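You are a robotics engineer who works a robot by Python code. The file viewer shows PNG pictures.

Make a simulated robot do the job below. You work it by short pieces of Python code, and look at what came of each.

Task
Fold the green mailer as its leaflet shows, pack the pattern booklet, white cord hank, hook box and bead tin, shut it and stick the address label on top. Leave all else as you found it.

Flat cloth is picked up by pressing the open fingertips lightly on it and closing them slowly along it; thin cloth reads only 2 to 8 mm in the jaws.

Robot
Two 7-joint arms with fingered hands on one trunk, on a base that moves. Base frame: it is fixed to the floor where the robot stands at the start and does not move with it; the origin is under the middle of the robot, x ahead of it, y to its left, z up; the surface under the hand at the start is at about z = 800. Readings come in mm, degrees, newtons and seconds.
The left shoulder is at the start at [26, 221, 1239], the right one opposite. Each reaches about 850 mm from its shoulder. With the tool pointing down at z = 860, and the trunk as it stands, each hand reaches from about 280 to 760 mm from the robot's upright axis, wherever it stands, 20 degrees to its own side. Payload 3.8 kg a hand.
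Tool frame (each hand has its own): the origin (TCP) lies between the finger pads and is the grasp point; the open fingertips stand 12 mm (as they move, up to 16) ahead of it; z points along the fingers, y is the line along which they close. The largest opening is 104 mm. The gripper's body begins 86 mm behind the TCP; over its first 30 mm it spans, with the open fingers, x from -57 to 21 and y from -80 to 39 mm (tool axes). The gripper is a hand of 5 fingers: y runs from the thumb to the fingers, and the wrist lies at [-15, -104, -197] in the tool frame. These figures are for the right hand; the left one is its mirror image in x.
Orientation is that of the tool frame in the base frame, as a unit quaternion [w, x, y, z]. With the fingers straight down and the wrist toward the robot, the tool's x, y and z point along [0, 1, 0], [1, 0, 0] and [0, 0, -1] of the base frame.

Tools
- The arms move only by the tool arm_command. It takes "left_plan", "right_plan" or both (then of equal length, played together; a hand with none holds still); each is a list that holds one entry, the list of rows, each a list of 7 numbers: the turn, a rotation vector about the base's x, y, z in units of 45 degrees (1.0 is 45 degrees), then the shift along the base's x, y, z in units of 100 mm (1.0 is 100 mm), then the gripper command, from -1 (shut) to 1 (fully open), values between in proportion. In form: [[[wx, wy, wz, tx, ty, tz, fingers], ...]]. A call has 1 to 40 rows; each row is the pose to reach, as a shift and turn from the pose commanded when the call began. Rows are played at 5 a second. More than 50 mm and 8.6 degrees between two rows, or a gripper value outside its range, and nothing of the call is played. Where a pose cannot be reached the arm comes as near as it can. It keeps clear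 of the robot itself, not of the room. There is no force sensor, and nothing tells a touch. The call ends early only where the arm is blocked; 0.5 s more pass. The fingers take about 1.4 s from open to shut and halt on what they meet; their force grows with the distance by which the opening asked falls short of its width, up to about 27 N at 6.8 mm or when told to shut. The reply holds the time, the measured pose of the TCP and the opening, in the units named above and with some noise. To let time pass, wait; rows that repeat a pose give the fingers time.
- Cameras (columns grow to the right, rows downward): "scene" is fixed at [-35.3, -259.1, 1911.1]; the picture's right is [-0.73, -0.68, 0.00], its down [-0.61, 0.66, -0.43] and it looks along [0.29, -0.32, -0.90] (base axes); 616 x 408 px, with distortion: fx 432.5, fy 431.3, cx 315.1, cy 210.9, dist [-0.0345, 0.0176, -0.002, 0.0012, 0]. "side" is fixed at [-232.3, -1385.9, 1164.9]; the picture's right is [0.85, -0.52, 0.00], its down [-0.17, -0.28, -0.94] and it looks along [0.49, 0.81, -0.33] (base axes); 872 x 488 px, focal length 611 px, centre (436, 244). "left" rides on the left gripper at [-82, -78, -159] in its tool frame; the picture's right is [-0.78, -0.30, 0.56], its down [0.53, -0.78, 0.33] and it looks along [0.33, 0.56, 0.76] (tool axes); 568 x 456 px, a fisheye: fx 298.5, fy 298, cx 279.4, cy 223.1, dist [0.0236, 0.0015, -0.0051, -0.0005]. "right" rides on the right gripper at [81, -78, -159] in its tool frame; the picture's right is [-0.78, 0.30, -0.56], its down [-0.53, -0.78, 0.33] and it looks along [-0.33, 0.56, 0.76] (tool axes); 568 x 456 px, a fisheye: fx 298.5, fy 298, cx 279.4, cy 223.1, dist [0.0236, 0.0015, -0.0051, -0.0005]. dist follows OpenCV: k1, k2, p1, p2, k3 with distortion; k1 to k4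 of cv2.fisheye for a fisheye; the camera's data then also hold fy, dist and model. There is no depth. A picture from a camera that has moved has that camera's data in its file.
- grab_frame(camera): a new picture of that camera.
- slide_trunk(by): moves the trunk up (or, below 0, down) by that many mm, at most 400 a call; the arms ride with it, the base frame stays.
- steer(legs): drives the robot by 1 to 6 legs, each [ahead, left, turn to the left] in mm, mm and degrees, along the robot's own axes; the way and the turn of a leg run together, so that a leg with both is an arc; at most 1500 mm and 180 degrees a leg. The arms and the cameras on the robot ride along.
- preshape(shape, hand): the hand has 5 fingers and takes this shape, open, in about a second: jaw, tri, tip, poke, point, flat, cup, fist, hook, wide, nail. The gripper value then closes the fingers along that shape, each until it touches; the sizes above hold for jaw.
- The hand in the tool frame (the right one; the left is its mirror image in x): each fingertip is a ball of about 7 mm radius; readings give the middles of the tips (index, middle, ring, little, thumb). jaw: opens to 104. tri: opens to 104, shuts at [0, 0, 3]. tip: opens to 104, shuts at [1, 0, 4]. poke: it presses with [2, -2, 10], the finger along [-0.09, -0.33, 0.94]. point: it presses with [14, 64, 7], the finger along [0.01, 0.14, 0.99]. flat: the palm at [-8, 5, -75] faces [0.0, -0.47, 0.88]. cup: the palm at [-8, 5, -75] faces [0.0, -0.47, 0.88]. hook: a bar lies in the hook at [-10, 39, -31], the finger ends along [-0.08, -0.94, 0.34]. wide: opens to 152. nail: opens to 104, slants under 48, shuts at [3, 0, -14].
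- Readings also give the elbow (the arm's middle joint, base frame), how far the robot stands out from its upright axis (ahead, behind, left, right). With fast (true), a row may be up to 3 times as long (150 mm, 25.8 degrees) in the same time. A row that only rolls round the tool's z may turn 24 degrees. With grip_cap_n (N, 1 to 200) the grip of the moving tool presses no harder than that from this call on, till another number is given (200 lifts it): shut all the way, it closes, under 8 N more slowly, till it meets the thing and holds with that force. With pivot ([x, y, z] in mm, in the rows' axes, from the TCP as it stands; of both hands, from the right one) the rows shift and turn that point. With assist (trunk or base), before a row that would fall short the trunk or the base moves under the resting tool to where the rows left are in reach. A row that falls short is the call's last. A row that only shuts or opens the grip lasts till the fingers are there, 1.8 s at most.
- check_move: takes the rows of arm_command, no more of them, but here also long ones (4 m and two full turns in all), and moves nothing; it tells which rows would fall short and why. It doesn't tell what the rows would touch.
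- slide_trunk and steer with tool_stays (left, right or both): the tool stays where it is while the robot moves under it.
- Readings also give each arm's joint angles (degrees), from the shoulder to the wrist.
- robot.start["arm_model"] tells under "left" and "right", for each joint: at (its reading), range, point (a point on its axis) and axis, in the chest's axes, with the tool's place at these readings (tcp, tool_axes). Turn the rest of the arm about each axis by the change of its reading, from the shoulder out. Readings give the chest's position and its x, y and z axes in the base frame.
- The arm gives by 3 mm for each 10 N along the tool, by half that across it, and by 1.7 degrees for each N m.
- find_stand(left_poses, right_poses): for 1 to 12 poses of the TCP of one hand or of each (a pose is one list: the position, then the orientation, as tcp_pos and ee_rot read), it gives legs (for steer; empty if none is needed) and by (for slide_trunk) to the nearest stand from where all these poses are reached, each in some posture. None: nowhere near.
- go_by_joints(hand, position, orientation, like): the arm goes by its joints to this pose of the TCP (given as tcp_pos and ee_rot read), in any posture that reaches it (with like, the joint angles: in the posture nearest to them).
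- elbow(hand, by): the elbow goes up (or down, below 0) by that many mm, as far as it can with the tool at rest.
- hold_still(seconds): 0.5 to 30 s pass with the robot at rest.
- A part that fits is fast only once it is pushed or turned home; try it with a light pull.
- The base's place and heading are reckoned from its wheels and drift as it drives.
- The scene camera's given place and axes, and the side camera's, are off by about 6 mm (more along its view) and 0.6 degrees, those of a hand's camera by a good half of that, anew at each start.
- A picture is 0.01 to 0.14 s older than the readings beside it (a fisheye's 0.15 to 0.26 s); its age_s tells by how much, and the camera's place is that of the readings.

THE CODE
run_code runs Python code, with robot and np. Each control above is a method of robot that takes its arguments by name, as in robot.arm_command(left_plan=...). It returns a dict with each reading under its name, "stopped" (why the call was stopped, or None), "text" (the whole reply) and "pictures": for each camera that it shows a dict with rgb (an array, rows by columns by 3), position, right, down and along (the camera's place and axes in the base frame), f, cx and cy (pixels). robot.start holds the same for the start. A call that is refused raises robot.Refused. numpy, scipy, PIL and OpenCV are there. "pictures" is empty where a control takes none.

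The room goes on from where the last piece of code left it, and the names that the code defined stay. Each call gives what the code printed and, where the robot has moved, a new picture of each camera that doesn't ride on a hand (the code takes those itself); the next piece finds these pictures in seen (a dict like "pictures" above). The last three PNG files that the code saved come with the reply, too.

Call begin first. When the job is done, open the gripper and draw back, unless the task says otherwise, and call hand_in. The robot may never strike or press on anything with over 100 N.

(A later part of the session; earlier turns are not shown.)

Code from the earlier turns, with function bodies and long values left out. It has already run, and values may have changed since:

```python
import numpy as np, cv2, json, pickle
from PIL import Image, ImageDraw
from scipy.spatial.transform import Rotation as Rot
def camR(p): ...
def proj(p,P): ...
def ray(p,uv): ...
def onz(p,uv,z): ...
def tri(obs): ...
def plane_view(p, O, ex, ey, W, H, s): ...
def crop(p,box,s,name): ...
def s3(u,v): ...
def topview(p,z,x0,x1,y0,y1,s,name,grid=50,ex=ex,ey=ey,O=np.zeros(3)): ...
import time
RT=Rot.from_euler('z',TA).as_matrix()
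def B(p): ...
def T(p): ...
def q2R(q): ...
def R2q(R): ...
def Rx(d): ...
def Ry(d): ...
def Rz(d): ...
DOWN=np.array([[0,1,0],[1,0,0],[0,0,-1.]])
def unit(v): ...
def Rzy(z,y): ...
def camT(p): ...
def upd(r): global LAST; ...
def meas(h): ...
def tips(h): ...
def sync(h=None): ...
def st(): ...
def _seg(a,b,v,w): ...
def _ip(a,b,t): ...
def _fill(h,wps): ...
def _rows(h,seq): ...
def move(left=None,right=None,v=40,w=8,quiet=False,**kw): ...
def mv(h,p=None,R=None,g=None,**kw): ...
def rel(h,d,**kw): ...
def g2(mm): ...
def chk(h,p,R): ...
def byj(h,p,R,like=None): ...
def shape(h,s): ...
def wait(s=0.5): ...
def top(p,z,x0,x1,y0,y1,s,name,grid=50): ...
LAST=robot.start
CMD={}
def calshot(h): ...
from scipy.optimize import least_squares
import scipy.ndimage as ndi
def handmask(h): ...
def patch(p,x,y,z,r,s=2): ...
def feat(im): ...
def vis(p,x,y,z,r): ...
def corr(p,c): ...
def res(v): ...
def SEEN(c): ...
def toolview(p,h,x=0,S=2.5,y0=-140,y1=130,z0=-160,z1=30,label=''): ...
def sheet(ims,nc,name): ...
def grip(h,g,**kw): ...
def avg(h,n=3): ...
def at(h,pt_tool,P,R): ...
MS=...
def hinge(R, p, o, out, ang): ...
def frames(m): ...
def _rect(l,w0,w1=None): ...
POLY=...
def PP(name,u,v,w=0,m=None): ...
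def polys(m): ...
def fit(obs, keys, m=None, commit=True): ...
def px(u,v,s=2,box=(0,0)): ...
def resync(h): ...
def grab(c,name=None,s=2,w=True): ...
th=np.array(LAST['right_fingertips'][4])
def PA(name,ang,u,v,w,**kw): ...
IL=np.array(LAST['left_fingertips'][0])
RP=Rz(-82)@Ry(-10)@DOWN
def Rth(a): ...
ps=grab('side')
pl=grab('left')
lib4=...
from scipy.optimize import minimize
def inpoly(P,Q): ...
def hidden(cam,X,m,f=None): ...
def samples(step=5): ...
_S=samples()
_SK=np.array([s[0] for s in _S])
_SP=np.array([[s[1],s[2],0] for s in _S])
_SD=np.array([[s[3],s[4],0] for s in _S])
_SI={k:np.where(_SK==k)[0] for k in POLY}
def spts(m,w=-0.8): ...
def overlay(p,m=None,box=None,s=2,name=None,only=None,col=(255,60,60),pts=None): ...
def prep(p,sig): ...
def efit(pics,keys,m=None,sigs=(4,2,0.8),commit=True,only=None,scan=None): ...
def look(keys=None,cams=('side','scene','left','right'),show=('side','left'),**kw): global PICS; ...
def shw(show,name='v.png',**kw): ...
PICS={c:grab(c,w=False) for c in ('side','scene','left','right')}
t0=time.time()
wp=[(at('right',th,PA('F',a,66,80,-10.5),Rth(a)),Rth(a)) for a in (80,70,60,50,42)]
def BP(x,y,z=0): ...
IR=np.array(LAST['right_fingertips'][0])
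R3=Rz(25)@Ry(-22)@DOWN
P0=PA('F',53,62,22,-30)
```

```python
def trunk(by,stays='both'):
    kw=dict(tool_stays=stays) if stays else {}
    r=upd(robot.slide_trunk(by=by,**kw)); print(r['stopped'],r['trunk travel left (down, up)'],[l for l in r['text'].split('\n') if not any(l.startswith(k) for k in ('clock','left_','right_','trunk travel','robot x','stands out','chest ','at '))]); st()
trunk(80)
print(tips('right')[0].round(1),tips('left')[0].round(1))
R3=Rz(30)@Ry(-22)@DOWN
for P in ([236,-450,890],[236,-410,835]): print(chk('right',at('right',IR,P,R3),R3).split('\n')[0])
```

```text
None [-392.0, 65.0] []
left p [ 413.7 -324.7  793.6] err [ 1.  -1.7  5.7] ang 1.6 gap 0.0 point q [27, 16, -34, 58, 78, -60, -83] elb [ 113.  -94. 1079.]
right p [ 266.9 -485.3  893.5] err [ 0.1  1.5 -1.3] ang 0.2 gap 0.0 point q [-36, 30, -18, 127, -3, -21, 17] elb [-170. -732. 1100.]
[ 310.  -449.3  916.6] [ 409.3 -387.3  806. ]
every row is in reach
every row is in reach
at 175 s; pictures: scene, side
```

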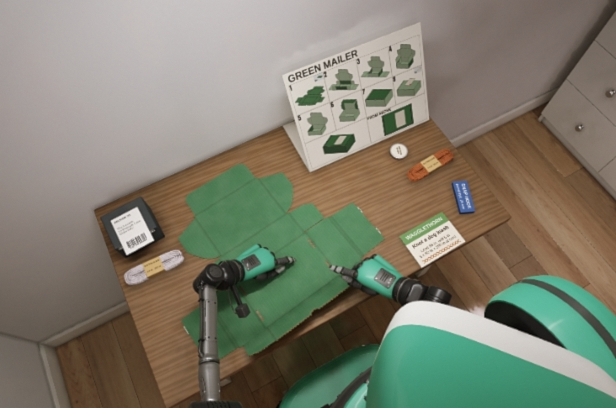

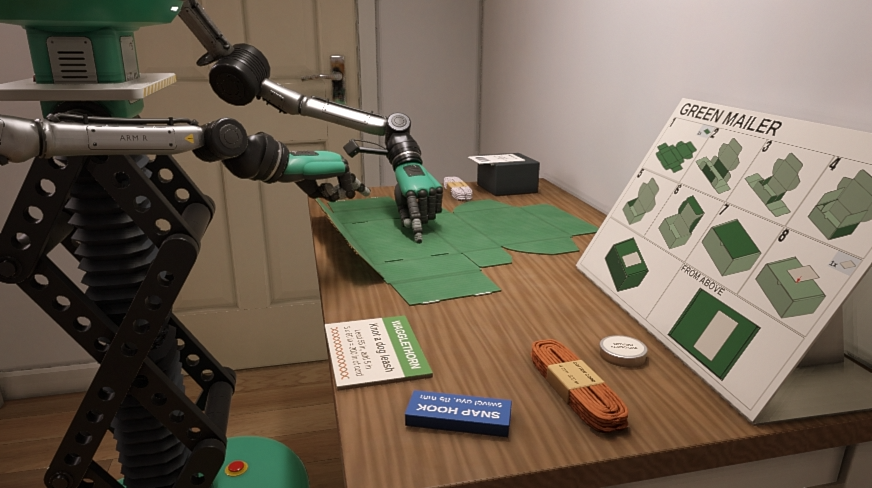

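```python
R3=Rz(28)@Ry(-30)@DOWN
def fw(a,w=-10.5,r=64,v=20): return (at('right',IR,PA('F',a,r,v,w),R3),R3)
ok=move(right=[(at('right',IR,[236,-450,900],R3),R3),(at('right',IR,[234,-395,880],R3),R3),(at('right',IR,[236,-385,843],R3),R3)],quiet=True)
if ok:
    move(right=[fw(a) for a in (50,58,66,74,82,90,98,106,113,120,127)]); print(tips('right')[0].round(1)); MS['F']=125
    look(['x','y','yaw','F'],scan={'F':np.arange(105,135,2)})
```

```text
left p [ 414.1 -325.8  794.7] err [ 1.4 -2.8  6.8] ang 1.5 gap 95.8 point q [26, 16, -34, 59, 78, -60, -83] elb [ 115.  -94. 1074.]
right p [ 296.1 -417.8  830.2] err [2.1 1.2 1.9] ang 0.5 gap 0.0 point q [-25, 18, -26, 106, -8, -8, 13] elb [-133. -676. 1054.]
[ 337.8 -379.7  863. ]
fit {'x': 375.2, 'y': -350.6, 'yaw': 7.6, 'F': 125.5} score 524.2
at 180 s; pictures: scene, side, v.png
```

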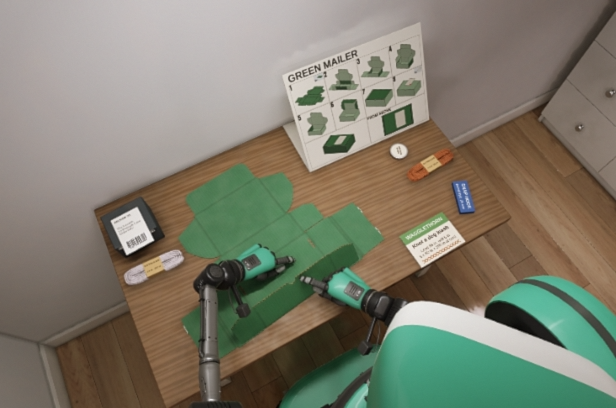

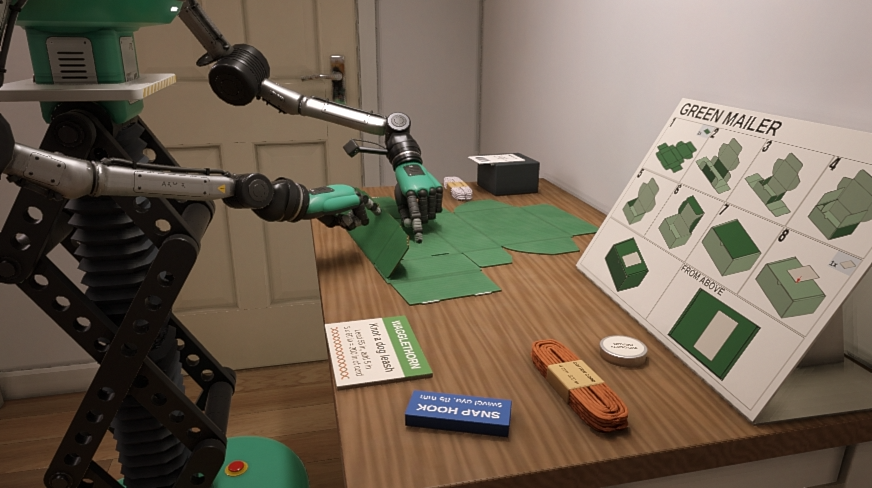

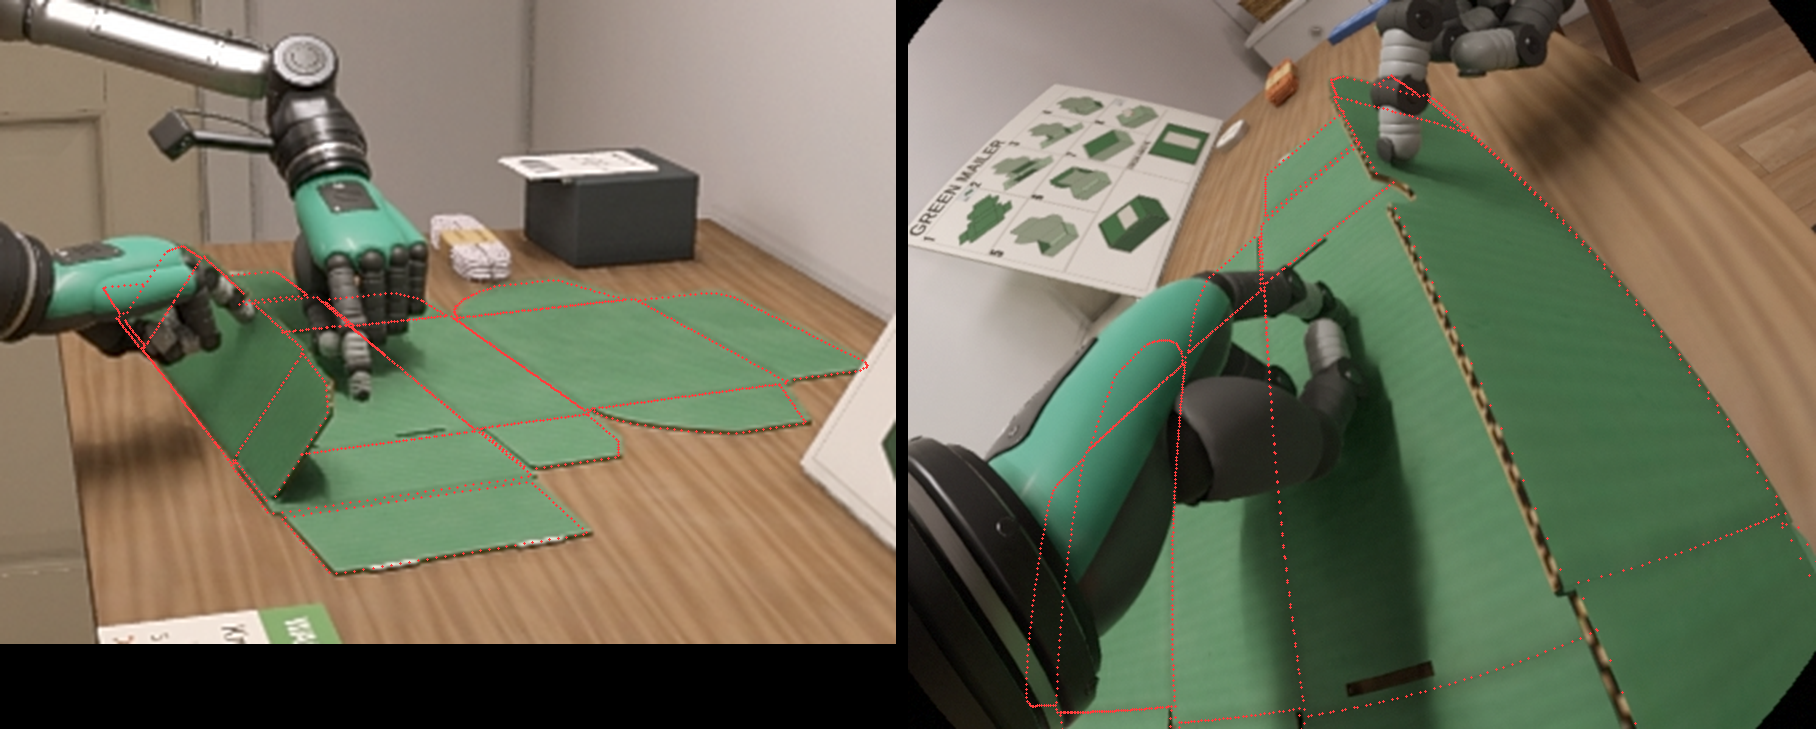

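```python
move(right=[fw(a) for a in (115,100,85,72,62)],quiet=True)
look(['x','y','yaw','F'],scan={'F':np.arange(60,110,2)})
wait(5); look(['F'],show=('side','left'))
```

```text
fit {'x': 376.4, 'y': -351.2, 'yaw': 7.8, 'F': 84.2} score 490.1
fit {'F': 84.2} score 494.2
at 187 s; pictures: scene, side, v.png
```

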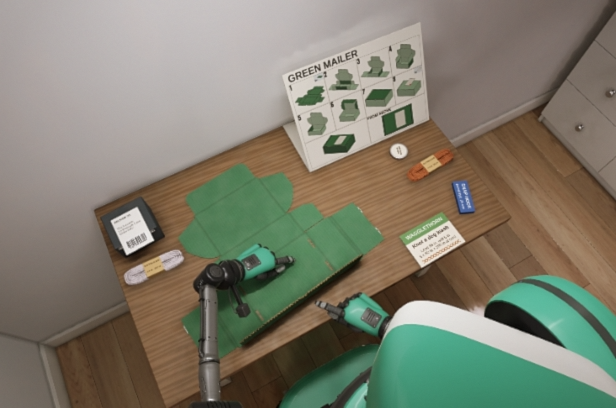

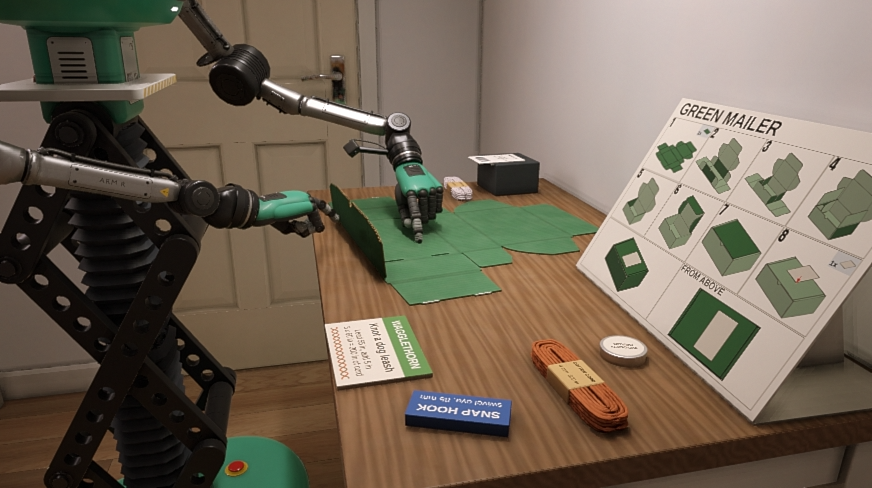

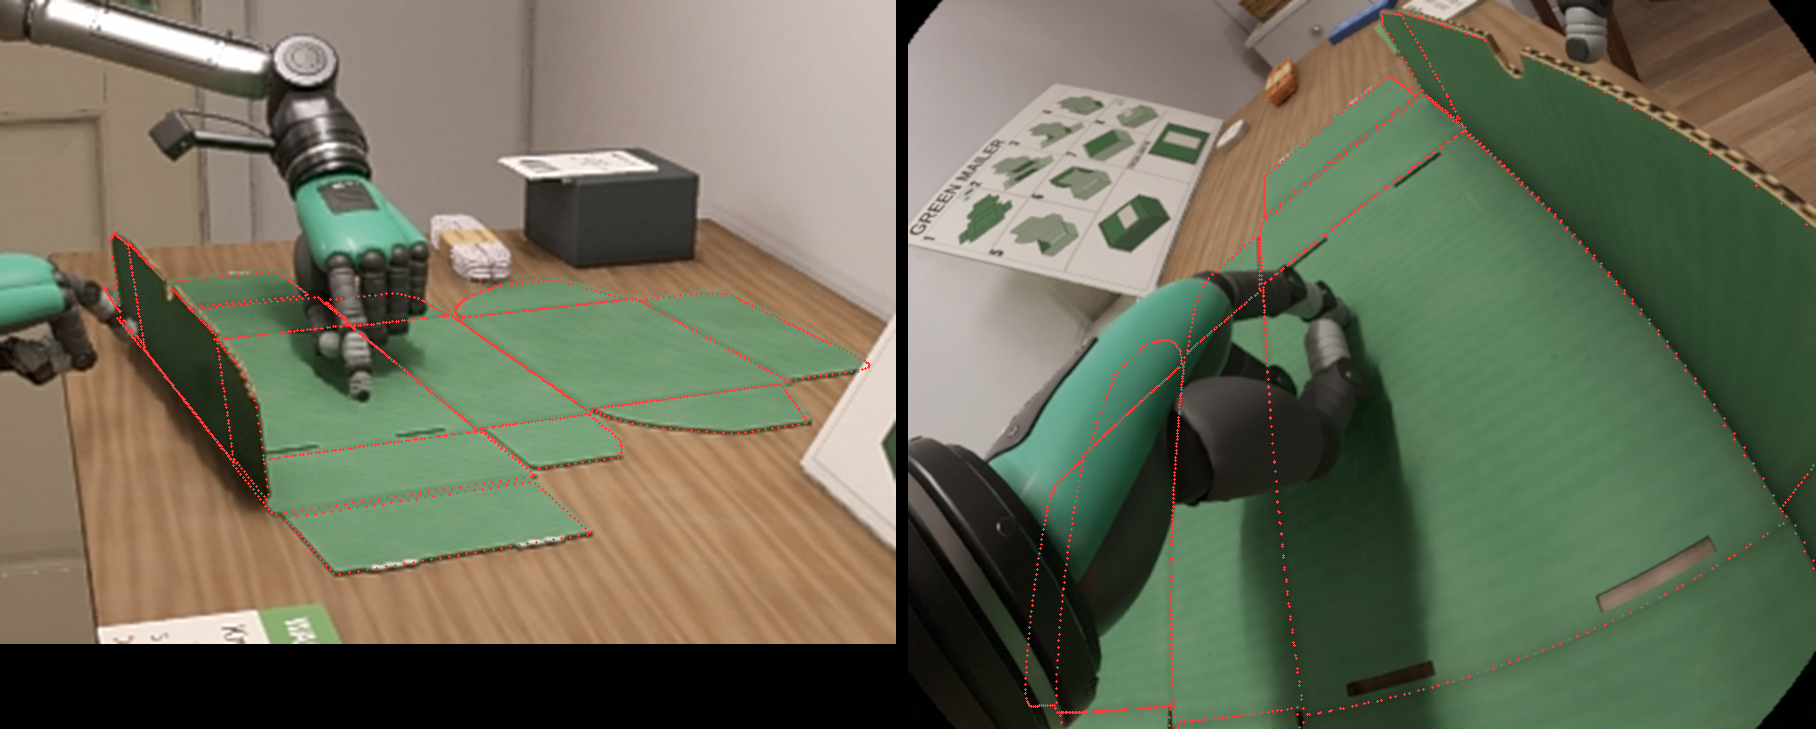

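```python
move(right=[fw(a) for a in (75,85,95,105,115,122,128,133.5)],quiet=True); MS['F']=132
look(['F'],cams=('side','left'),show=('side',))
move(right=[fw(a) for a in (120,105,90,75,65)],quiet=True)
look(['x','y','yaw','F'],scan={'F':np.arange(76,104,2)},show=('side',))
```

```text
fit {'F': 132.1} score 246.8
fit {'x': 376.4, 'y': -350.3, 'yaw': 7.8, 'F': 92.1} score 531.1
at 192 s; pictures: scene, side, v.png
```

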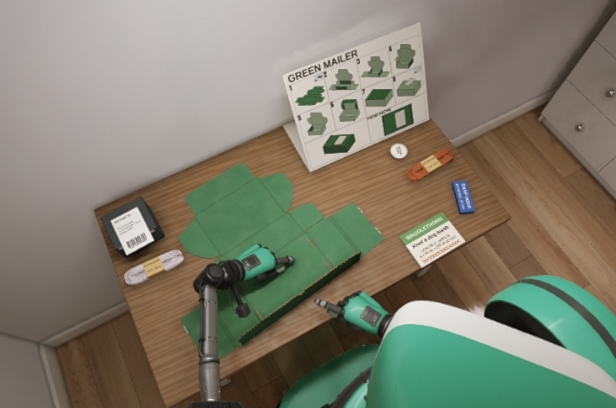

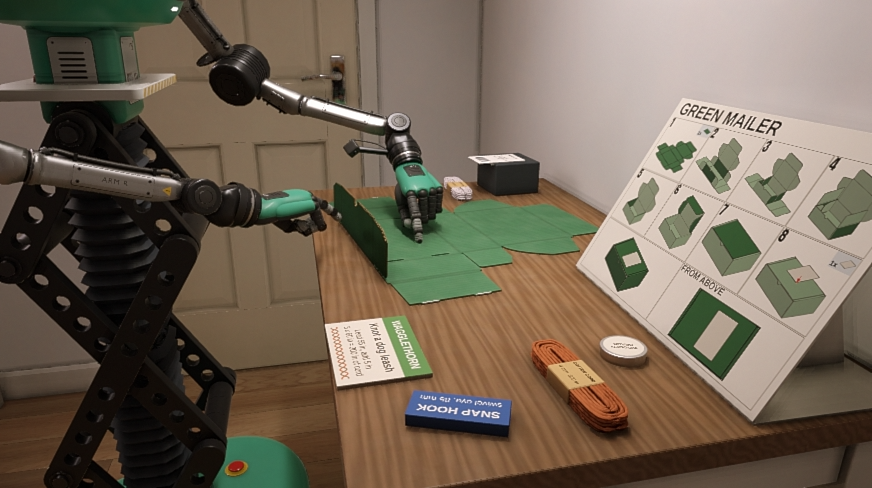

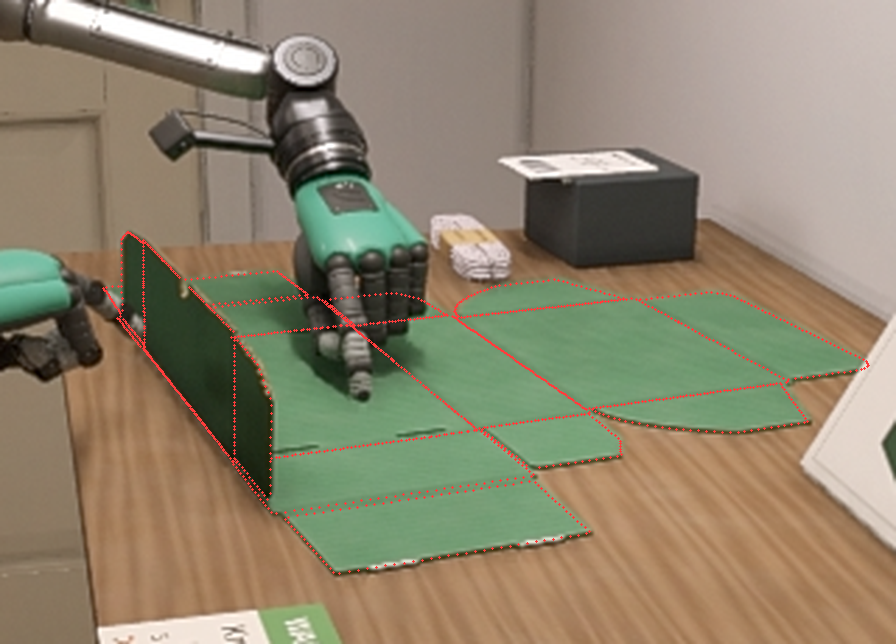

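```python
lib5=r'''
AM=robot.start['arm_model']
def fk(h,q):
    a=AM[h]; R=np.eye(3); t=np.zeros(3); pts=[]
    for i in range(7):
        ax=unit(a['axis'][i]); p=np.array(a['point'][i]); pts.append(R@p+t)
        Ri=Rot.from_rotvec(ax*np.radians(q[i]-a['at'][i])).as_matrix(); t=R@(p-Ri@p)+t; R=R@Ri
    return R@np.array(a['tcp'])+t, R@np.array(a['tool_axes']).T, np.array(pts)
def chest(d=(0,0,0,0)):
    c=T(LAST['chest position']); C=RT.T@np.array(LAST['chest axes']).T
    o=T(list(LAST['robot x, y, heading'][:2])+[0])
    return o+Rz(d[2])@(c-o)+[d[0],d[1],d[3]], Rz(d[2])@C
def ik(h,p,R,q0=None,d=(0,0,0,0)):
    c,C=chest(d); pl=C.T@(np.array(p)-c); Rl=C.T@R; rg=np.array(AM[h]['range'])
    q0=np.clip(np.array(q0 if q0 is not None else LAST[h+'_joint angles'],float),rg[:,0]+3,rg[:,1]-3)
    def rs(q):
        a,b,_=fk(h,q); return np.r_[a-pl,Rot.from_matrix(b@Rl.T).as_rotvec()*200,(q-q0)*0.01]
    s=least_squares(rs,q0,bounds=(rg[:,0]+2,rg[:,1]-2),xtol=1e-4,ftol=1e-5,max_nfev=40)
    return s.x,float(np.linalg.norm(s.fun[:6])),c+fk(h,s.x)[2]@C.T
def _cap(a,b,r0,r1=None,lab=''):
    a=np.array(a,float); b=np.array(b,float); r1=r1 or r0; n=max(2,int(np.linalg.norm(b-a)/(0.8*min(r0,r1)))+1)
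    return [(*(a+(b-a)*t),r0+(r1-r0)*t,lab) for t in np.linspace(0,1,n)]
MCP=[(9,30,-84),(-9,31,-84),(-27,27,-85),(-45,21,-87)]
CURL=[[(-9,30,-33),(-9,5,-34),(-9,-7,-53)],[(-26,26,-37),(-26,0,-38),(-25,-9,-59)],[(-42,19,-45),(-39,-3,-46),(-37,-10,-62)]]
def handmodel(shape,gap=104):
    S=[]; CM=(0,-26,-92); o=gap/104.
    def L(a,b): return tuple(np.array(a)+(np.array(b)-np.array(a))*o)
    if shape=='point': Fi=[[(12,52,-41),(13,60,-17),(14,63,0)]]+CURL; Th=[(10,-20,-52),(17,8,-27),(18,31,-27)]
    elif shape=='poke': Fi=[[(6,28,-36),(3,6,-14),(1.5,0.5,3)]]+CURL; Th=[(2,-44,-52),(5,-20,-29),(7,-3,-42)]
    elif shape=='flat': Fi=[[(10,63,-52),(11,80,-35),(11,93,-20)],[(-10,68,-52),(-10,88,-34),(-11,104,-18)],[(-29,61,-54),(-31,80,-37),(-32,95,-22)],[(-49,47,-60),(-52,61,-45),(-54,72,-32)]]; Th=[(30,8,-72),(40,36,-56),(45,54,-45)]
    elif shape=='nail': Fi=[[(5,20+gap*.9,-40),(3,22+gap*.55,-18),(2,7+gap/2,-14)]]+CURL; Th=[(1,-40-gap*.1,-54),(1,-24-gap*.55,-19),(1,-8-gap/2,-15)]
    else:
        Fi=[[L((8,30,-38),(8,60,-45)),L((7,16,-13),(7,63,-15)),L((6,7,4),(6,58,3))],[L((-10,33,-36),(-10,64,-44)),L((-11,17,-12),(-11,65,-14)),L((-11,7,4),(-11,59,4))],[L((-27,28,-38),(-27,56,-47)),L((-27,17,-15),(-28,60,-18)),L((-27,8,0),(-28,60,0))],[L((-44,20,-45),(-44,39,-49)),L((-43,13,-26),(-43,51,-31)),L((-42,10,-12),(-43,57,-19))]]
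        if shape=='tip': Fi=[Fi[0]]+CURL
        Th=[L((0,-27,-50),(0,-40,-52)),L((0,-14,-18),(0,-52,-20)),L((0,-8,3),(0,-59,2))]
    for k,(m,f) in enumerate(zip(MCP,Fi)):
        n='imrl'[k]; S+=_cap(m,f[0],9.5,9,n+'1')+_cap(f[0],f[1],9,8,n+'2')+_cap(f[1],f[2],8,7,n+'3')[:-1]+[(*f[2],7,n+'T')]
    S+=_cap(CM,Th[0],15,11,'t1')+_cap(Th[0],Th[1],10,9,'t2')+_cap(Th[1],Th[2],9,7.5,'t3')[:-1]+[(*Th[2],7.5,'tT')]
    for x in (4,-16,-40): S+=_cap((x,20,-90),(x*0.6-6,-45,-128),15,20,'palm')
    S+=_cap((-15,-62,-146),(-15,-80,-168),38,38,'flange')+[(-15,-104,-197,48,'wrist'),(84,-83,-166,24,'cam')]+_cap((20,-85,-175),(81,-80,-165),8,8,'stalk')
    return np.array([s[:4] for s in S],float),np.array([s[4] for s in S])
def d2poly(P,Q):
    a=P; b=np.roll(P,-1,0); ab=b-a; t=np.clip(((Q[:,None]-a)*ab).sum(2)/(ab*ab).sum(1),0,1)
    d=np.linalg.norm(Q[:,None]-(a+t[...,None]*ab),axis=2).min(1); return np.where(inpoly(P,Q),0,d)
OBST={}
def dbox(X,c,hs,R=np.eye(3)):
    q=np.abs((X-c)@R)-hs; return np.linalg.norm(np.maximum(q,0),axis=1)+np.minimum(q.max(1),0)
OBST['table']=(np.array([526,-477,785.]),np.array([296,520,15.]),np.eye(3))
OBST['wall']=(np.array([900,-477,1000.]),np.array([72,2000,1000.]),np.eye(3))
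OBST['leaflet']=(np.array([700,-778,935.]),np.array([5,212,152.]),Rz(-2)@Ry(30.5))
OBST['printer']=(np.array([706,-45,836.]),np.array([62,62,36.]),Rz(3))
OBST['hank']=(np.array([574,-53,812.]),np.array([25,80,13.]),np.eye(3))
OBST['orange']=(np.array([478,-888,812.]),np.array([25,80,13.]),np.eye(3))
OBST['hookbox']=(np.array([343,-905,809.]),np.array([47,22,9.]),Rz(-25))
OBST['tin']=(np.array([562,-835,807.]),np.array([28,28,7.]),np.eye(3))
def hspheres(h,p,R,shape,gap=104):
    S,lab=handmodel(shape,gap); X=S[:,:3]*([1,1,1] if h=='right' else [-1,1,1]); return p+X@R.T,S[:,3],lab
def clear(h,p,R,shape,gap=104,m=None,skip=(),n=3,other=None):
    X,r,lab=hspheres(h,p,R,shape,gap); f=frames(m or MS); out=[]
    keep=~np.isin(lab,skip)
    for k,P in POLY.items():
        Rk,pk=f[k]; Q=(X-pk)@Rk; d=np.hypot(d2poly(P,Q[:,:2]),Q[:,2]+1.5)-1.5-r; d=np.where(keep,d,999); i=d.argmin(); out.append((round(float(d[i]),1),k,str(lab[i])))
    for k,o in OBST.items():
        d=dbox(X,*o)-r; i=d.argmin(); out.append((round(float(d[i]),1),k,str(lab[i])))
    if other is not None:
        X2,r2,l2=hspheres(*other); D=np.linalg.norm(X[:,None]-X2,axis=2)-r[:,None]-r2; i,j=np.unravel_index(D.argmin(),D.shape); out.append((round(float(D[i,j]),1),'o:'+l2[j],str(lab[i])))
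    return sorted(out)[:n]
def M(**kw): return {**MS,**kw}
'''
open('lib5.py','w').write(lib5); exec(lib5)
for h in ('left','right'):
    c,C=chest(); a,b,pts=fk(h,LAST[h+'_joint angles']); print((c+C@a).round(1),meas(h)[0].round(1),(c+C@pts[3]).round(),T(LAST[h+'_elbow']).round())
def drawhand(p,h,shape,gap,im,box,s):
    X,r,lab=hspheres(h,*meas(h),shape,gap); d=ImageDraw.Draw(im)
    for x,rr in zip(X,r):
        u,v=(proj(p,x)[0]+.5-box[:2])*s; q=rr*p['f']/np.linalg.norm(x-p['position'])*s; d.ellipse([u-q,v-q,u+q,v+q],outline=(255,255,0))
ps=grab('side'); box=(200,80,480,280); im=crop(ps,box,4,'a.png'); drawhand(ps,'left','point',0,im,np.array(box),4); drawhand(ps,'right','point',0,im,np.array(box),4); im.save('a.png')
```

```text
[ 412.6 -324.   794.4] [ 413.8 -324.4  794.6] [ 111.  -91. 1076.] [ 114.  -92. 1075.]
[ 224.9 -420.7  827.1] [ 227.3 -422.2  827. ] [-197. -665. 1086.] [-197. -667. 1086.]
at 192 s; pictures: a.png
```

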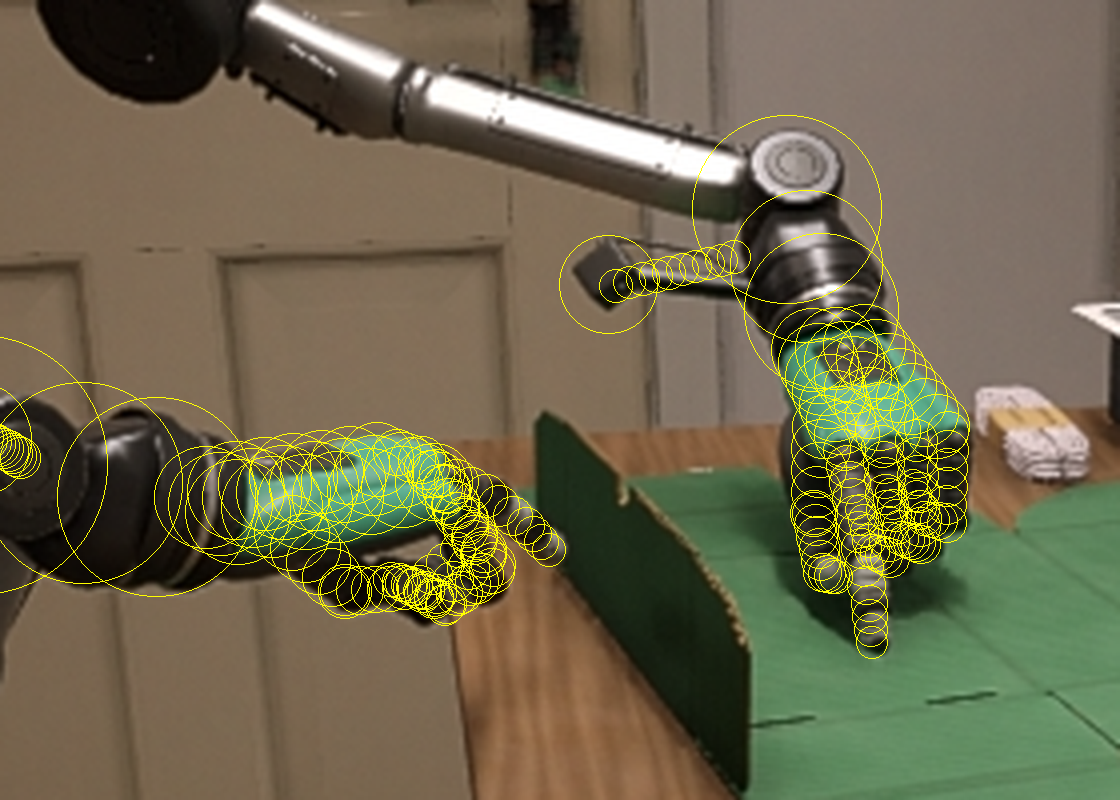

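```python
import itertools
def search(h,shape,tipt,P,m,Rs,d=(0,0,0,0),skip=('iT','i3'),gap=104,top_=4,q0=None,other=None):
    out=[]
    for lab,R in Rs:
        p=at(h,tipt,P,R); c=clear(h,p,R,shape,gap,m,skip,n=1,other=other)[0]; out.append((c,lab,p,R))
    out.sort(key=lambda o:-o[0][0]); k=0
    for c,lab,p,R in out[:60]:
        q,e,pts=ik(h,p,R,q0,d)
        if e<2:
            print('  ',lab,c,q.round().astype(int).tolist()); k+=1
            if k>=top_: break
    if k==0: print('   none',out[0][:2])
IR=np.array([14,63,0.]); IL=np.array([-14,63,0.])
base=M(x=325,y=-350,yaw=-5)
Rs=[((y,p,r),Ry(r)@Rz(y)@Ry(-p)@DOWN) for y in (60,75,90,105) for p in (0,15,30,45) for r in (-20,0,20,40)]
for a,u in [(50,40),(70,35),(90,25),(110,15),(132,10)]:
    m={**base,'Bk':a,'lid':10 if a>60 else 0}; P=PP('lid',u,-88,-10.5,m); print(a,P.round())
    search('right','point',IR,P,m,Rs,d=(0,0,0,-130),q0=[30,40,-20,70,70,-70,-50])
```

```text
50 [ 476. -452.  887.]
   (60, 0, -20) (-3.7, 'lid', 'i2') [21, 37, -26, 107, 54, -58, -36]
   (75, 0, -20) (-5.6, 'dR', 'l1') [29, 35, -27, 98, 65, -66, -55]
   (60, 15, -20) (-7.4, 'dR', 'l1') [12, 33, -17, 102, 72, -47, -60]
   (90, 0, 0) (-8.9, 'dR', 'r1') [52, 24, -35, 65, 77, -89, -69]
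70 [ 435. -448.  908.]
   (90, 15, 40) (7.0, 'dR', 't2') [68, 9, -34, 11, 89, -108, -70]
   (105, 0, 20) (4.4, 'lid', 'i2') [69, 6, -30, 21, 71, -110, -88]
   (90, 0, 20) (3.5, 'dR', 'tT') [56, 18, -32, 54, 78, -105, -61]
   (90, 15, 20) (2.4, 'dR', 'tT') [48, 20, -24, 56, 86, -100, -64]
90 [ 398. -445.  906.]
   (90, 0, 40) (13.4, 'lid', 'i2') [60, 14, -39, 38, 87, -113, -56]
   (75, 0, 40) (12.6, 'dR', 't2') [52, 21, -35, 60, 85, -109, -34]
   (90, 15, 40) (10.8, 'dR', 't2') [48, 17, -24, 49, 89, -109, -53]
   (105, 15, 20) (10.3, 'lid', 'i2') [51, 16, -25, 46, 87, -110, -77]
110 [ 367. -442.  893.]
   (105, 0, 40) (16.2, 'lid', 'i2') [66, 12, -62, 25, 108, -113, -76]
   (90, 0, 40) (16.0, 'lid', 'i2') [50, 18, -34, 54, 87, -113, -50]
   (75, 0, 40) (15.7, 'lid', 'i2') [44, 24, -32, 71, 85, -108, -30]
   (105, 15, 40) (15.6, 'lid', 'i2') [56, 14, -41, 30, 103, -113, -73]
132 [ 339. -440.  873.]
   (60, 0, 40) (16.7, 'lid', 'i2') [36, 32, -33, 91, 81, -102, -11]
   (75, 0, 40) (16.6, 'lid', 'i2') [38, 27, -32, 79, 86, -106, -29]
   (90, 0, 40) (16.6, 'lid', 'i2') [43, 21, -32, 63, 87, -112, -47]
   (105, 0, 40) (16.5, 'lid', 'i2') [54, 17, -47, 43, 97, -113, -68]
at 192 s; pictures: none, as the robot has not moved
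```

```python
Rs=[((y,p,r),Ry(r)@Rz(y)@Ry(-p)@DOWN) for y in (50,65,80,95) for p in (10,20,30,45,60) for r in (-40,-20,0,20)]
for a in (10,25,45,65,85,105):
    f=min(1,a/50); m={**base,'Bk':a,'lid':18*f,'dR':18*f}; P=PP('dR',52,88,-10.5,m); print(a,P.round())
    search('right','point',IR,P,m,Rs,d=(0,0,0,-130),q0=[30,40,-20,70,70,-70,-50])
for pit in (0,15):
    R=Rz(-5)@Ry(-pit)@DOWN; P=PP('F',58,50,-1.5,base)
    for dz in (0,110): print(pit,dz,[np.round(x) for x in ik('left',P+[0,0,dz],R,[10,30,-10,120,0,-80,20],(0,0,0,-130))[:2]])
```

```text
10 [ 551. -530.  831.]
   (50, 10, 0) (-2.5, 'dR', 'i2') [32, 30, -21, 74, 69, -62, -48]
   (95, 10, -20) (-2.8, 'dR', 'i2') [62, 16, -21, 20, 76, -80, -121]
   (65, 10, 0) (-2.9, 'dR', 'i2') [44, 26, -24, 53, 78, -71, -71]
   (80, 10, -20) (-2.9, 'dR', 'i2') [44, 28, -26, 52, 88, -67, -99]
25 [ 531. -528.  883.]
   (50, 10, -20) (-3.4, 'dR', 'i2') [16, 34, -13, 94, 69, -47, -55]
   (95, 10, -40) (-3.7, 'dR', 'i2') [38, 33, -22, 72, 87, -68, -111]
   (65, 10, -20) (-3.9, 'dR', 'i2') [26, 33, -15, 82, 79, -60, -73]
   (80, 10, -40) (-4.0, 'dR', 'i2') [26, 33, -14, 80, 87, -58, -104]
45 [ 479. -524.  937.]
   (80, 60, 20) (2.6, 'dR', 'i2') [35, 18, 2, 43, 106, -94, -80]
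   (80, 45, 20) (1.5, 'dR', 'i2') [39, 23, -6, 48, 100, -94, -73]
   (80, 60, 0) (1.0, 'dR', 'i2') [43, 17, 4, 30, 105, -99, -105]
   (80, 30, 20) (0.5, 'dR', 'i2') [46, 26, -14, 50, 93, -97, -67]
65 [ 423. -518.  961.]
   (95, 60, 20) (9.1, 'dR', 'i2') [37, 18, 1, 42, 110, -107, -78]
   (95, 45, 20) (9.0, 'dR', 'i2') [41, 22, -7, 47, 104, -108, -74]
   (95, 30, 20) (8.2, 'dR', 'i2') [47, 25, -14, 50, 98, -109, -71]
   (95, 20, 20) (7.4, 'dR', 'i2') [51, 25, -19, 52, 93, -111, -69]
85 [ 367. -513.  964.]
   (95, 30, 20) (12.0, 'dR', 'i2') [32, 32, -12, 73, 106, -105, -63]
   (95, 20, 20) (11.7, 'dR', 'i2') [37, 33, -17, 75, 101, -107, -60]
   (95, 45, 20) (11.7, 'dR', 'i2') [25, 27, -5, 70, 112, -103, -67]
   (95, 10, 20) (11.1, 'dR', 'i2') [43, 34, -24, 76, 98, -109, -57]
105 [ 313. -509.  947.]
   (95, 20, 20) (14.9, 'dR', 'i2') [25, 39, -15, 90, 105, -102, -57]
   (95, 10, 20) (14.7, 'dR', 'i2') [31, 40, -20, 91, 101, -105, -54]
   (95, 30, 20) (14.6, 'dR', 'i2') [19, 36, -10, 87, 110, -100, -61]
   (80, 10, 20) (13.9, 'dR', 'i2') [22, 48, -15, 104, 99, -94, -40]
0 0 [array([ -2.,   7., -51., 131., -24., -96.,  38.]), np.float64(0.0)]
0 110 [array([  63.,   24.,  -77.,  137.,   33., -113.,   88.]), np.float64(0.0)]
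15 0 [array([ -9.,  14., -56., 133., -40., -81.,  46.]), np.float64(0.0)]
15 110 [array([  10.,    8.,  -61.,  142.,  -32., -107.,   40.]), np.float64(2.0)]
at 192 s; pictures: none, as the robot has not moved
```

```python
FR=np.array([-11,104,-18.])
Rs=[((y,p,r),Ry(r)@Rz(y)@Ry(-p)@DOWN) for y in (60,75,90) for p in (10,20,28,40,50) for r in (0,-15,-30,-45,-60,-75,-90)]
for a in (5,15,30,45,65,85,105):
    f=min(1,a/50); m={**base,'Bk':a,'lid':18*f,'dR':10*f}; P=PP('dR',30,85,-10.5,m); print(a,P.round())
    search('right','flat',FR,P,m,Rs,d=(0,0,0,-130),q0=[30,40,-20,70,70,-70,-50],skip=('mT','m3','iT'),top_=3)
```

```text
5 [ 552. -508.  810.]
   (60, 10, -15) (-7.9, 'dR', 'i2') [22, 31, -19, 72, 82, -50, -79]
   (75, 10, 0) (-8.2, 'dR', 'r3') [46, 22, -21, 40, 78, -77, -88]
   (75, 10, -15) (-8.3, 'dR', 'i2') [36, 27, -22, 53, 86, -65, -97]
15 [ 546. -507.  845.]
   (75, 10, 0) (-7.5, 'dR', 'r2') [43, 26, -21, 52, 79, -79, -81]
   (60, 20, 0) (-7.6, 'dR', 'r2') [25, 28, -14, 70, 84, -64, -71]
   (60, 10, -15) (-7.8, 'dR', 'i3') [20, 31, -16, 80, 78, -54, -72]
30 [ 525. -506.  892.]
   (90, 28, -45) (-5.2, 'dR', 'm2') [45, 21, -11, 35, 97, -81, -145]
   (90, 28, -30) (-5.4, 'dR', 'm2') [51, 20, -11, 27, 90, -86, -133]
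   (60, 50, 0) (-6.6, 'dR', 'i3') [20, 16, 3, 58, 105, -71, -100]
45 [ 489. -503.  930.]
   (90, 40, -60) (2.8, 'dR', 'm2') [48, 18, -2, 30, 97, -93, -162]
   (90, 40, -45) (2.3, 'dR', 'i3') [49, 19, -6, 29, 98, -93, -148]
   (90, 28, -60) (-2.6, 'dR', 'm2') [30, 28, -9, 64, 106, -74, -147]
65 [ 436. -498.  957.]
   (90, 50, -75) (7.1, 'dR', 'm2') [42, 18, 0, 43, 102, -101, -170]
   (90, 40, -75) (3.3, 'dR', 'm2') [28, 20, 4, 65, 103, -89, -161]
   (90, 50, -60) (2.3, 'dR', 'i3') [41, 20, -6, 42, 107, -99, -157]
85 [ 380. -493.  963.]
   (90, 40, -90) (3.2, 'dR', 'm2') [15, 18, 10, 83, 104, -89, -169]
   (90, 50, -75) (0.2, 'dR', 'i3') [25, 19, 4, 68, 106, -98, -160]
   (75, 28, 0) (0.1, 'dR', 'm2') [1, 36, 4, 106, 97, -79, -67]
105 [ 326. -489.  951.]
   (75, 28, -15) (-0.6, 'dR', 'i2') [-14, 27, 14, 116, 95, -76, -84]
   (75, 40, 0) (-0.7, 'dR', 'i2') [-12, 25, 12, 108, 102, -81, -79]
   (60, 20, 0) (-1.2, 'dR', 'i2') [-22, 28, 17, 133, 78, -74, -50]
at 192 s; pictures: none, as the robot has not moved
```

```python
THR=np.array([1,-30,-15.])
for yaw,pit,rf in [(75,24,0.8),(90,24,0.8),(75,32,0.7),(60,30,0.8)]:
    print(yaw,pit,rf); q=[30,40,-20,70,70,-70,-50]
    for a in (5,15,30,45,65,85,100):
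        f=min(1,a/50); m={**base,'Bk':a,'lid':18*f,'dR':18*f}; P=PP('dR',58,88,-10.5,m)
        R=Rz(-5)@Ry(-min((a+18*f)*rf,75))@Rz(yaw)@Ry(-pit-8*f)@DOWN; p=at('right',THR,P,R)
        q,e,pts=ik('right',p,R,q,(0,0,0,-80)); print('  ',a,P.round(),clear('right',p,R,'nail',44,m,('tT','t3'),2),q.round().astype(int).tolist(),round(e),pts[3].round())
```

```text
75 24 0.8
   5 [ 552. -536.  812.] [(-1.5, 'table', 't2'), (-0.9, 'dR', 't2')] [57, 11, -36, 11, 110, -64, -112] 2 [ 217. -632. 1102.]
   15 [ 545. -536.  849.] [(0.3, 'dR', 't2'), (13.5, 'lid', 'iT')] [41, 24, -34, 50, 110, -55, -104] 0 [ 156. -699. 1049.]
   30 [ 519. -533.  900.] [(2.1, 'dR', 't2'), (20.1, 'lid', 'iT')] [26, 31, -26, 75, 111, -47, -112] 0 [  96. -734. 1022.]
   45 [ 478. -529.  938.] [(3.9, 'dR', 't2'), (26.6, 'lid', 'iT')] [11, 32, -16, 92, 115, -45, -128] 0 [  36. -742. 1000.]
   65 [ 421. -524.  961.] [(4.3, 'dR', 't2'), (27.6, 'lid', 'iT')] [-4, 27, -6, 105, 118, -48, -150] 0 [ -33. -726.  980.]
   85 [ 365. -519.  963.] [(3.3, 'dR', 'r2'), (23.3, 'lid', 'iT')] [-17, 23, -1, 113, 120, -51, -163] 0 [ -93. -709.  978.]
   100 [ 324. -515.  952.] [(1.1, 'dR', 'r2'), (16.4, 'lid', 'iT')] [-26, 22, 1, 117, 120, -52, -167] 0 [-133. -703.  987.]
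90 24 0.8
   5 [ 552. -536.  812.] [(-1.1, 'table', 't2'), (-0.2, 'dR', 't2')] [60, 11, -55, 11, 122, -70, -117] 24 [ 221. -631. 1109.]
   15 [ 545. -536.  849.] [(1.1, 'dR', 't2'), (14.0, 'lid', 'iT')] [56, 20, -52, 28, 123, -68, -118] 0 [ 204. -673. 1096.]
   30 [ 519. -533.  900.] [(3.1, 'dR', 't2'), (21.6, 'lid', 'iT')] [42, 37, -47, 67, 123, -54, -119] 0 [ 137. -756. 1071.]
   45 [ 478. -529.  938.] [(5.2, 'dR', 't2'), (29.0, 'lid', 'iT')] [28, 46, -39, 89, 125, -44, -131] 0 [  79. -795. 1063.]
   65 [ 421. -524.  961.] [(5.9, 'dR', 't2'), (31.0, 'lid', 'iT')] [8, 50, -26, 107, 127, -37, -150] 0 [  11. -812. 1051.]
   85 [ 365. -519.  963.] [(4.0, 'dR', 'r2'), (28.9, 'lid', 'iT')] [-11, 50, -15, 117, 127, -35, -163] 0 [ -49. -814. 1047.]
   100 [ 324. -515.  952.] [(-2.6, 'dR', 'r2'), (23.8, 'lid', 'r1')] [-21, 50, -11, 123, 128, -34, -168] 0 [ -85. -814. 1053.]
75 32 0.7
   5 [ 552. -536.  812.] [(-3.9, 'table', 't2'), (1.1, 'dR', 't2')] [55, 12, -40, 11, 123, -66, -117] 9 [ 211. -638. 1094.]
   15 [ 545. -536.  849.] [(2.2, 'dR', 't2'), (21.1, 'lid', 'iT')] [44, 23, -37, 40, 124, -60, -114] 0 [ 168. -692. 1058.]
   30 [ 519. -533.  900.] [(3.9, 'dR', 't2'), (27.0, 'lid', 'iT')] [30, 32, -31, 67, 126, -53, -120] 0 [ 110. -736. 1033.]
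   45 [ 478. -529.  938.] [(5.4, 'dR', 't2'), (32.4, 'lid', 'iT')] [17, 35, -22, 85, 128, -51, -132] 0 [  55. -755. 1015.]
   65 [ 421. -524.  961.] [(5.6, 'dR', 'r2'), (32.2, 'lid', 'iT')] [1, 35, -12, 100, 130, -51, -148] 0 [  -9. -756.  999.]
   85 [ 365. -519.  963.] [(3.7, 'dR', 'r2'), (29.6, 'lid', 'iT')] [-13, 31, -5, 108, 130, -56, -166] 0 [ -69. -741.  990.]
   100 [ 324. -515.  952.] [(2.1, 'dR', 'm2'), (23.5, 'lid', 'iT')] [-22, 24, 0, 112, 126, -61, -170] 0 [-112. -716.  985.]
60 30 0.8
   5 [ 552. -536.  812.] [(-3.8, 'table', 't2'), (-1.0, 'dR', 't2')] [37, 14, -15, 42, 97, -52, -98] 0 [ 153. -658. 1029.]
   15 [ 545. -536.  849.] [(-0.2, 'dR', 't2'), (20.8, 'lid', 'iT')] [27, 16, -11, 59, 99, -50, -102] 0 [ 114. -670. 1003.]
   30 [ 519. -533.  900.] [(1.2, 'dR', 't2'), (26.4, 'lid', 'iT')] [16, 15, -4, 77, 104, -50, -116] 0 [  62. -667.  977.]
   45 [ 478. -529.  938.] [(2.7, 'dR', 't2'), (31.8, 'lid', 'iT')] [5, 10, 3, 88, 111, -56, -135] 0 [  14. -649.  959.]
   65 [ 421. -524.  961.] [(3.1, 'dR', 't2'), (32.0, 'lid', 'iT')] [-5, 5, 8, 97, 117, -66, -154] 0 [ -36. -625.  951.]
   85 [ 365. -519.  963.] [(1.8, 'dR', 't2'), (23.9, 'iR', 'cam')] [-14, 2, 10, 103, 120, -72, -165] 0 [ -85. -611.  953.]
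   100 [ 324. -515.  952.] [(-0.8, 'dR', 'm2'), (17.0, 'lid', 'i3')] [-22, 1, 10, 108, 120, -74, -168] 0 [-122. -603.  961.]
at 192 s; pictures: none, as the robot has not moved
```

```python
ok=move(right=[(at('right',IR,[250,-420,900],R3),R3),([330,-640,930],Rz(50)@Ry(-15)@DOWN)],quiet=True)
move(left=[(CMD['left'][0]+[0,0,30],None),([380,-300,930],Rz(-40)@DOWN)],quiet=True)
shape('left','jaw'); shape('right','nail'); grip('right',g2(44))
trunk(-70)
look(['x','y','yaw','F'],show=())if False else None
wait(); PICS={c:grab(c,w=False) for c in ('side','scene','left','right')}; efit(list(PICS.values()),['x','y','yaw','F'])
RG=Rz(MS['yaw'])@Ry(-8)@DOWN; PG=PP('F',56,45,-1.5); print(PG)
move(left=[(PG+[0,0,70],RG,g2(40))]); resync('left')
move(left=[(PG,RG)],v=15)
look(None,show=('side','right'))
```

```text
None [-322.0, 135.0] []
left p [ 381.4 -301.2  930. ] err [ 1.4 -1.2  0. ] ang 0.2 gap 96.0 jaw q [18, 27, -28, 120, 34, -80, 1] elb [ 74. -36. 997.]
right p [ 330.9 -638.5  931.8] err [0.9 1.5 1.8] ang 0.3 gap 44.4 nail q [116, 97, -140, 122, -66, 24, 128] elb [ -35. -890. 1222.]
fit {'x': 376.5, 'y': -351.6, 'yaw': 7.8, 'F': 93.0} score 698.0
[ 309.73408647 -406.13371142  857.61854691]
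left p [ 309.4 -406.8  926.6] err [-0.4 -0.7 -1. ] ang 0.4 gap 44.4 jaw q [9, 4, -55, 122, -33, -99, 52] elb [  22. -159.  962.]
right p [ 330.6 -638.2  931. ] err [0.6 1.8 1. ] ang 0.3 gap 44.4 nail q [116, 97, -140, 122, -66, 24, 128] elb [ -30. -889. 1221.]
left p [ 310.5 -405.8  857.4] err [ 0.8  0.3 -0.2] ang 0.2 gap 41.4 jaw q [4, 7, -55, 114, -34, -87, 58] elb [   3. -146.  958.]
right p [ 330.7 -637.7  931.1] err [0.7 2.3 1.1] ang 0.3 gap 44.4 nail q [116, 97, -140, 122, -66, 24, 128] elb [ -35. -890. 1222.]
at 213 s; pictures: scene, side, v.png
```

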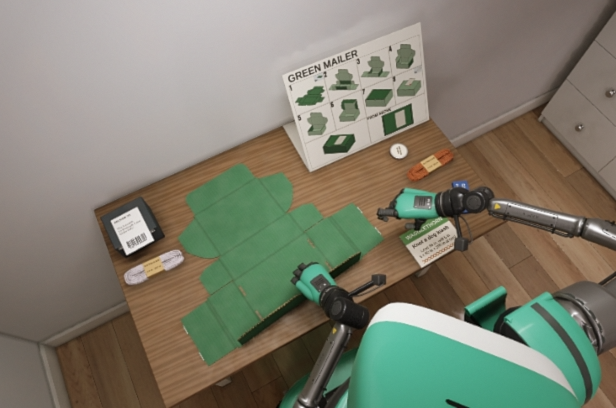

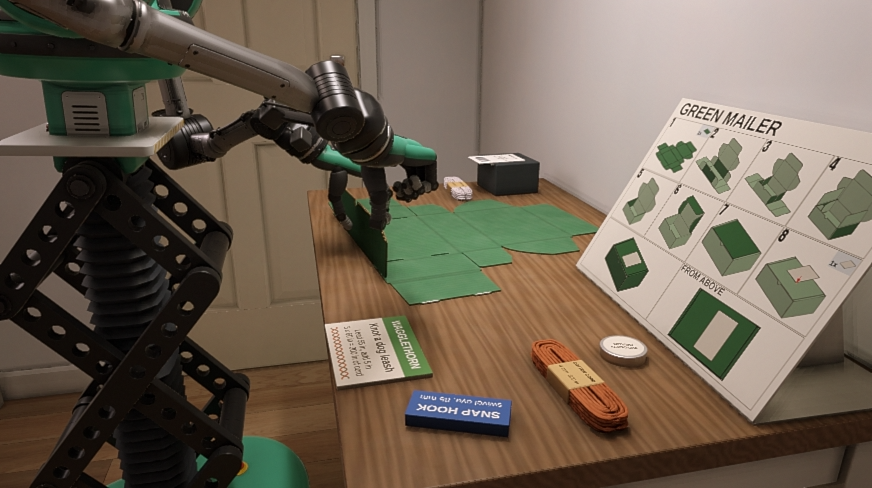

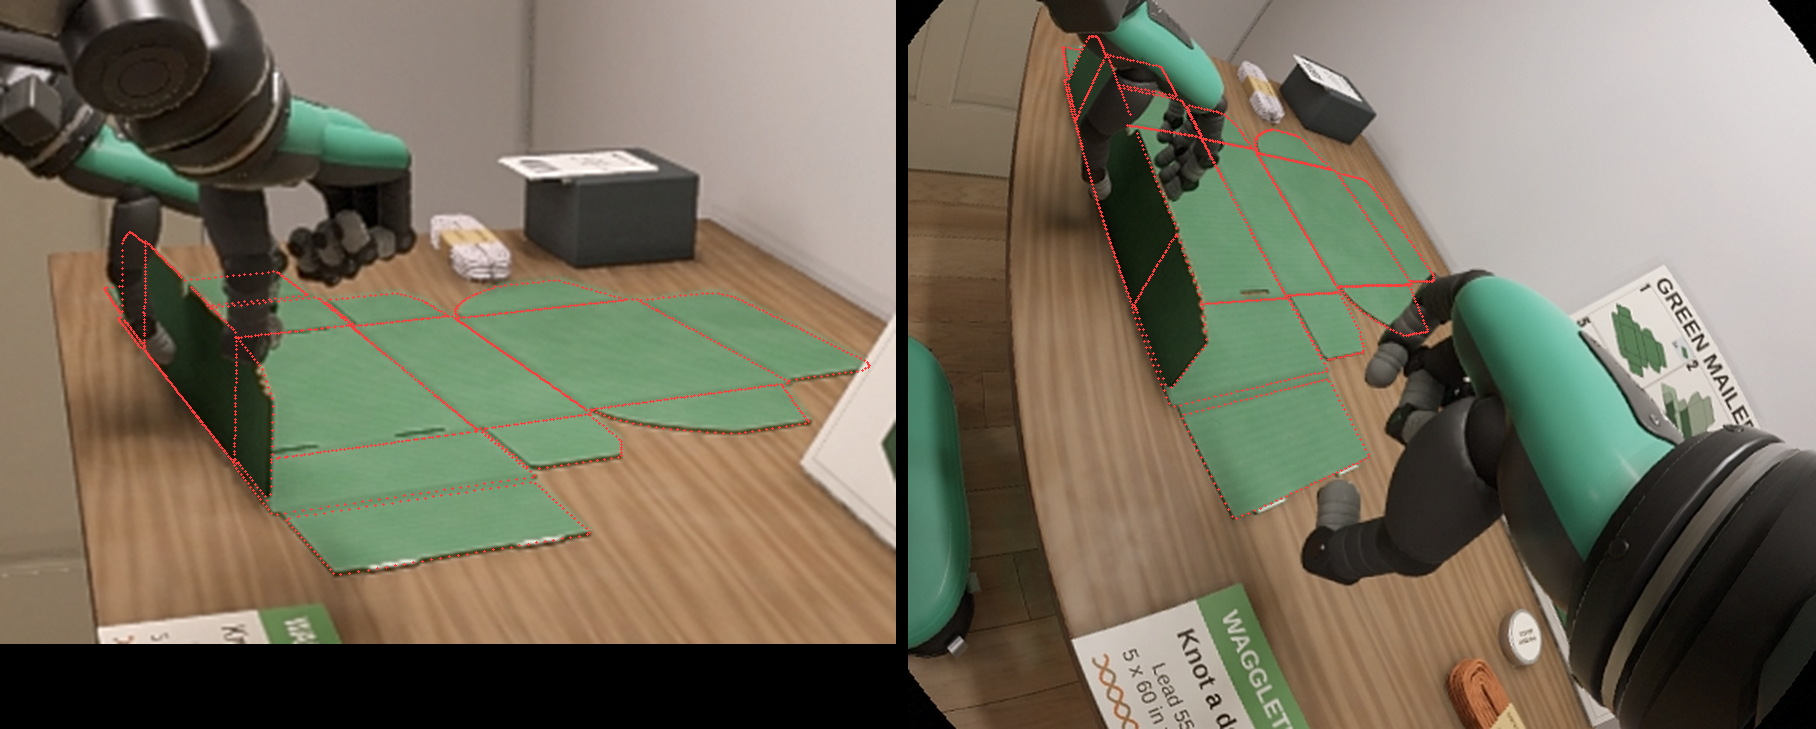

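```python
Rw=Rz(60)@Ry(-22)@DOWN
byj('right',[440,-680,920],Rw,like=[15,30,-10,90,90,-60,-70])
grip('left',-1,grip_cap_n=20); st()
tgt=M(x=330,y=-345,yaw=-5)
def pinchpose(m,pit=8): return PP('F',56,45,-1.5,m), Rz(m['yaw'])@Ry(-pit)@DOWN
p,R=pinchpose(tgt); print(p); print(chk('left',p,R).split('\n')[0])
for pit in (0,8): print(chk('left',p+[25,0,105],Rz(-5)@Ry(-pit)@DOWN).split('\n')[0])
```

```text
left p [ 310.6 -405.7  857.8] err [0.8 0.4 0.2] ang 0.2 gap 41.4 jaw q [5, 7, -55, 114, -34, -88, 59] elb [   4. -144.  955.]
right p [ 439.5 -679.5  918.7] err [-0.5  0.5 -1.3] ang 0.2 gap 44.4 nail q [13, 43, 0, 86, 96, -72, -69] elb [  40. -792. 1044.]
left p [ 310.7 -405.7  857.6] err [ 0.9  0.5 -0. ] ang 0.3 gap 0.5 jaw q [5, 7, -55, 114, -34, -88, 59] elb [   4. -144.  957.]
right p [ 439.8 -679.6  918.7] err [-0.2  0.4 -1.3] ang 0.1 gap 44.4 nail q [13, 43, 0, 86, 96, -72, -69] elb [  43. -793. 1043.]
[ 252.8785471  -383.42463985  857.61854691]
every row is in reach
every row is in reach
every row is in reach
at 220 s; pictures: scene, side
```

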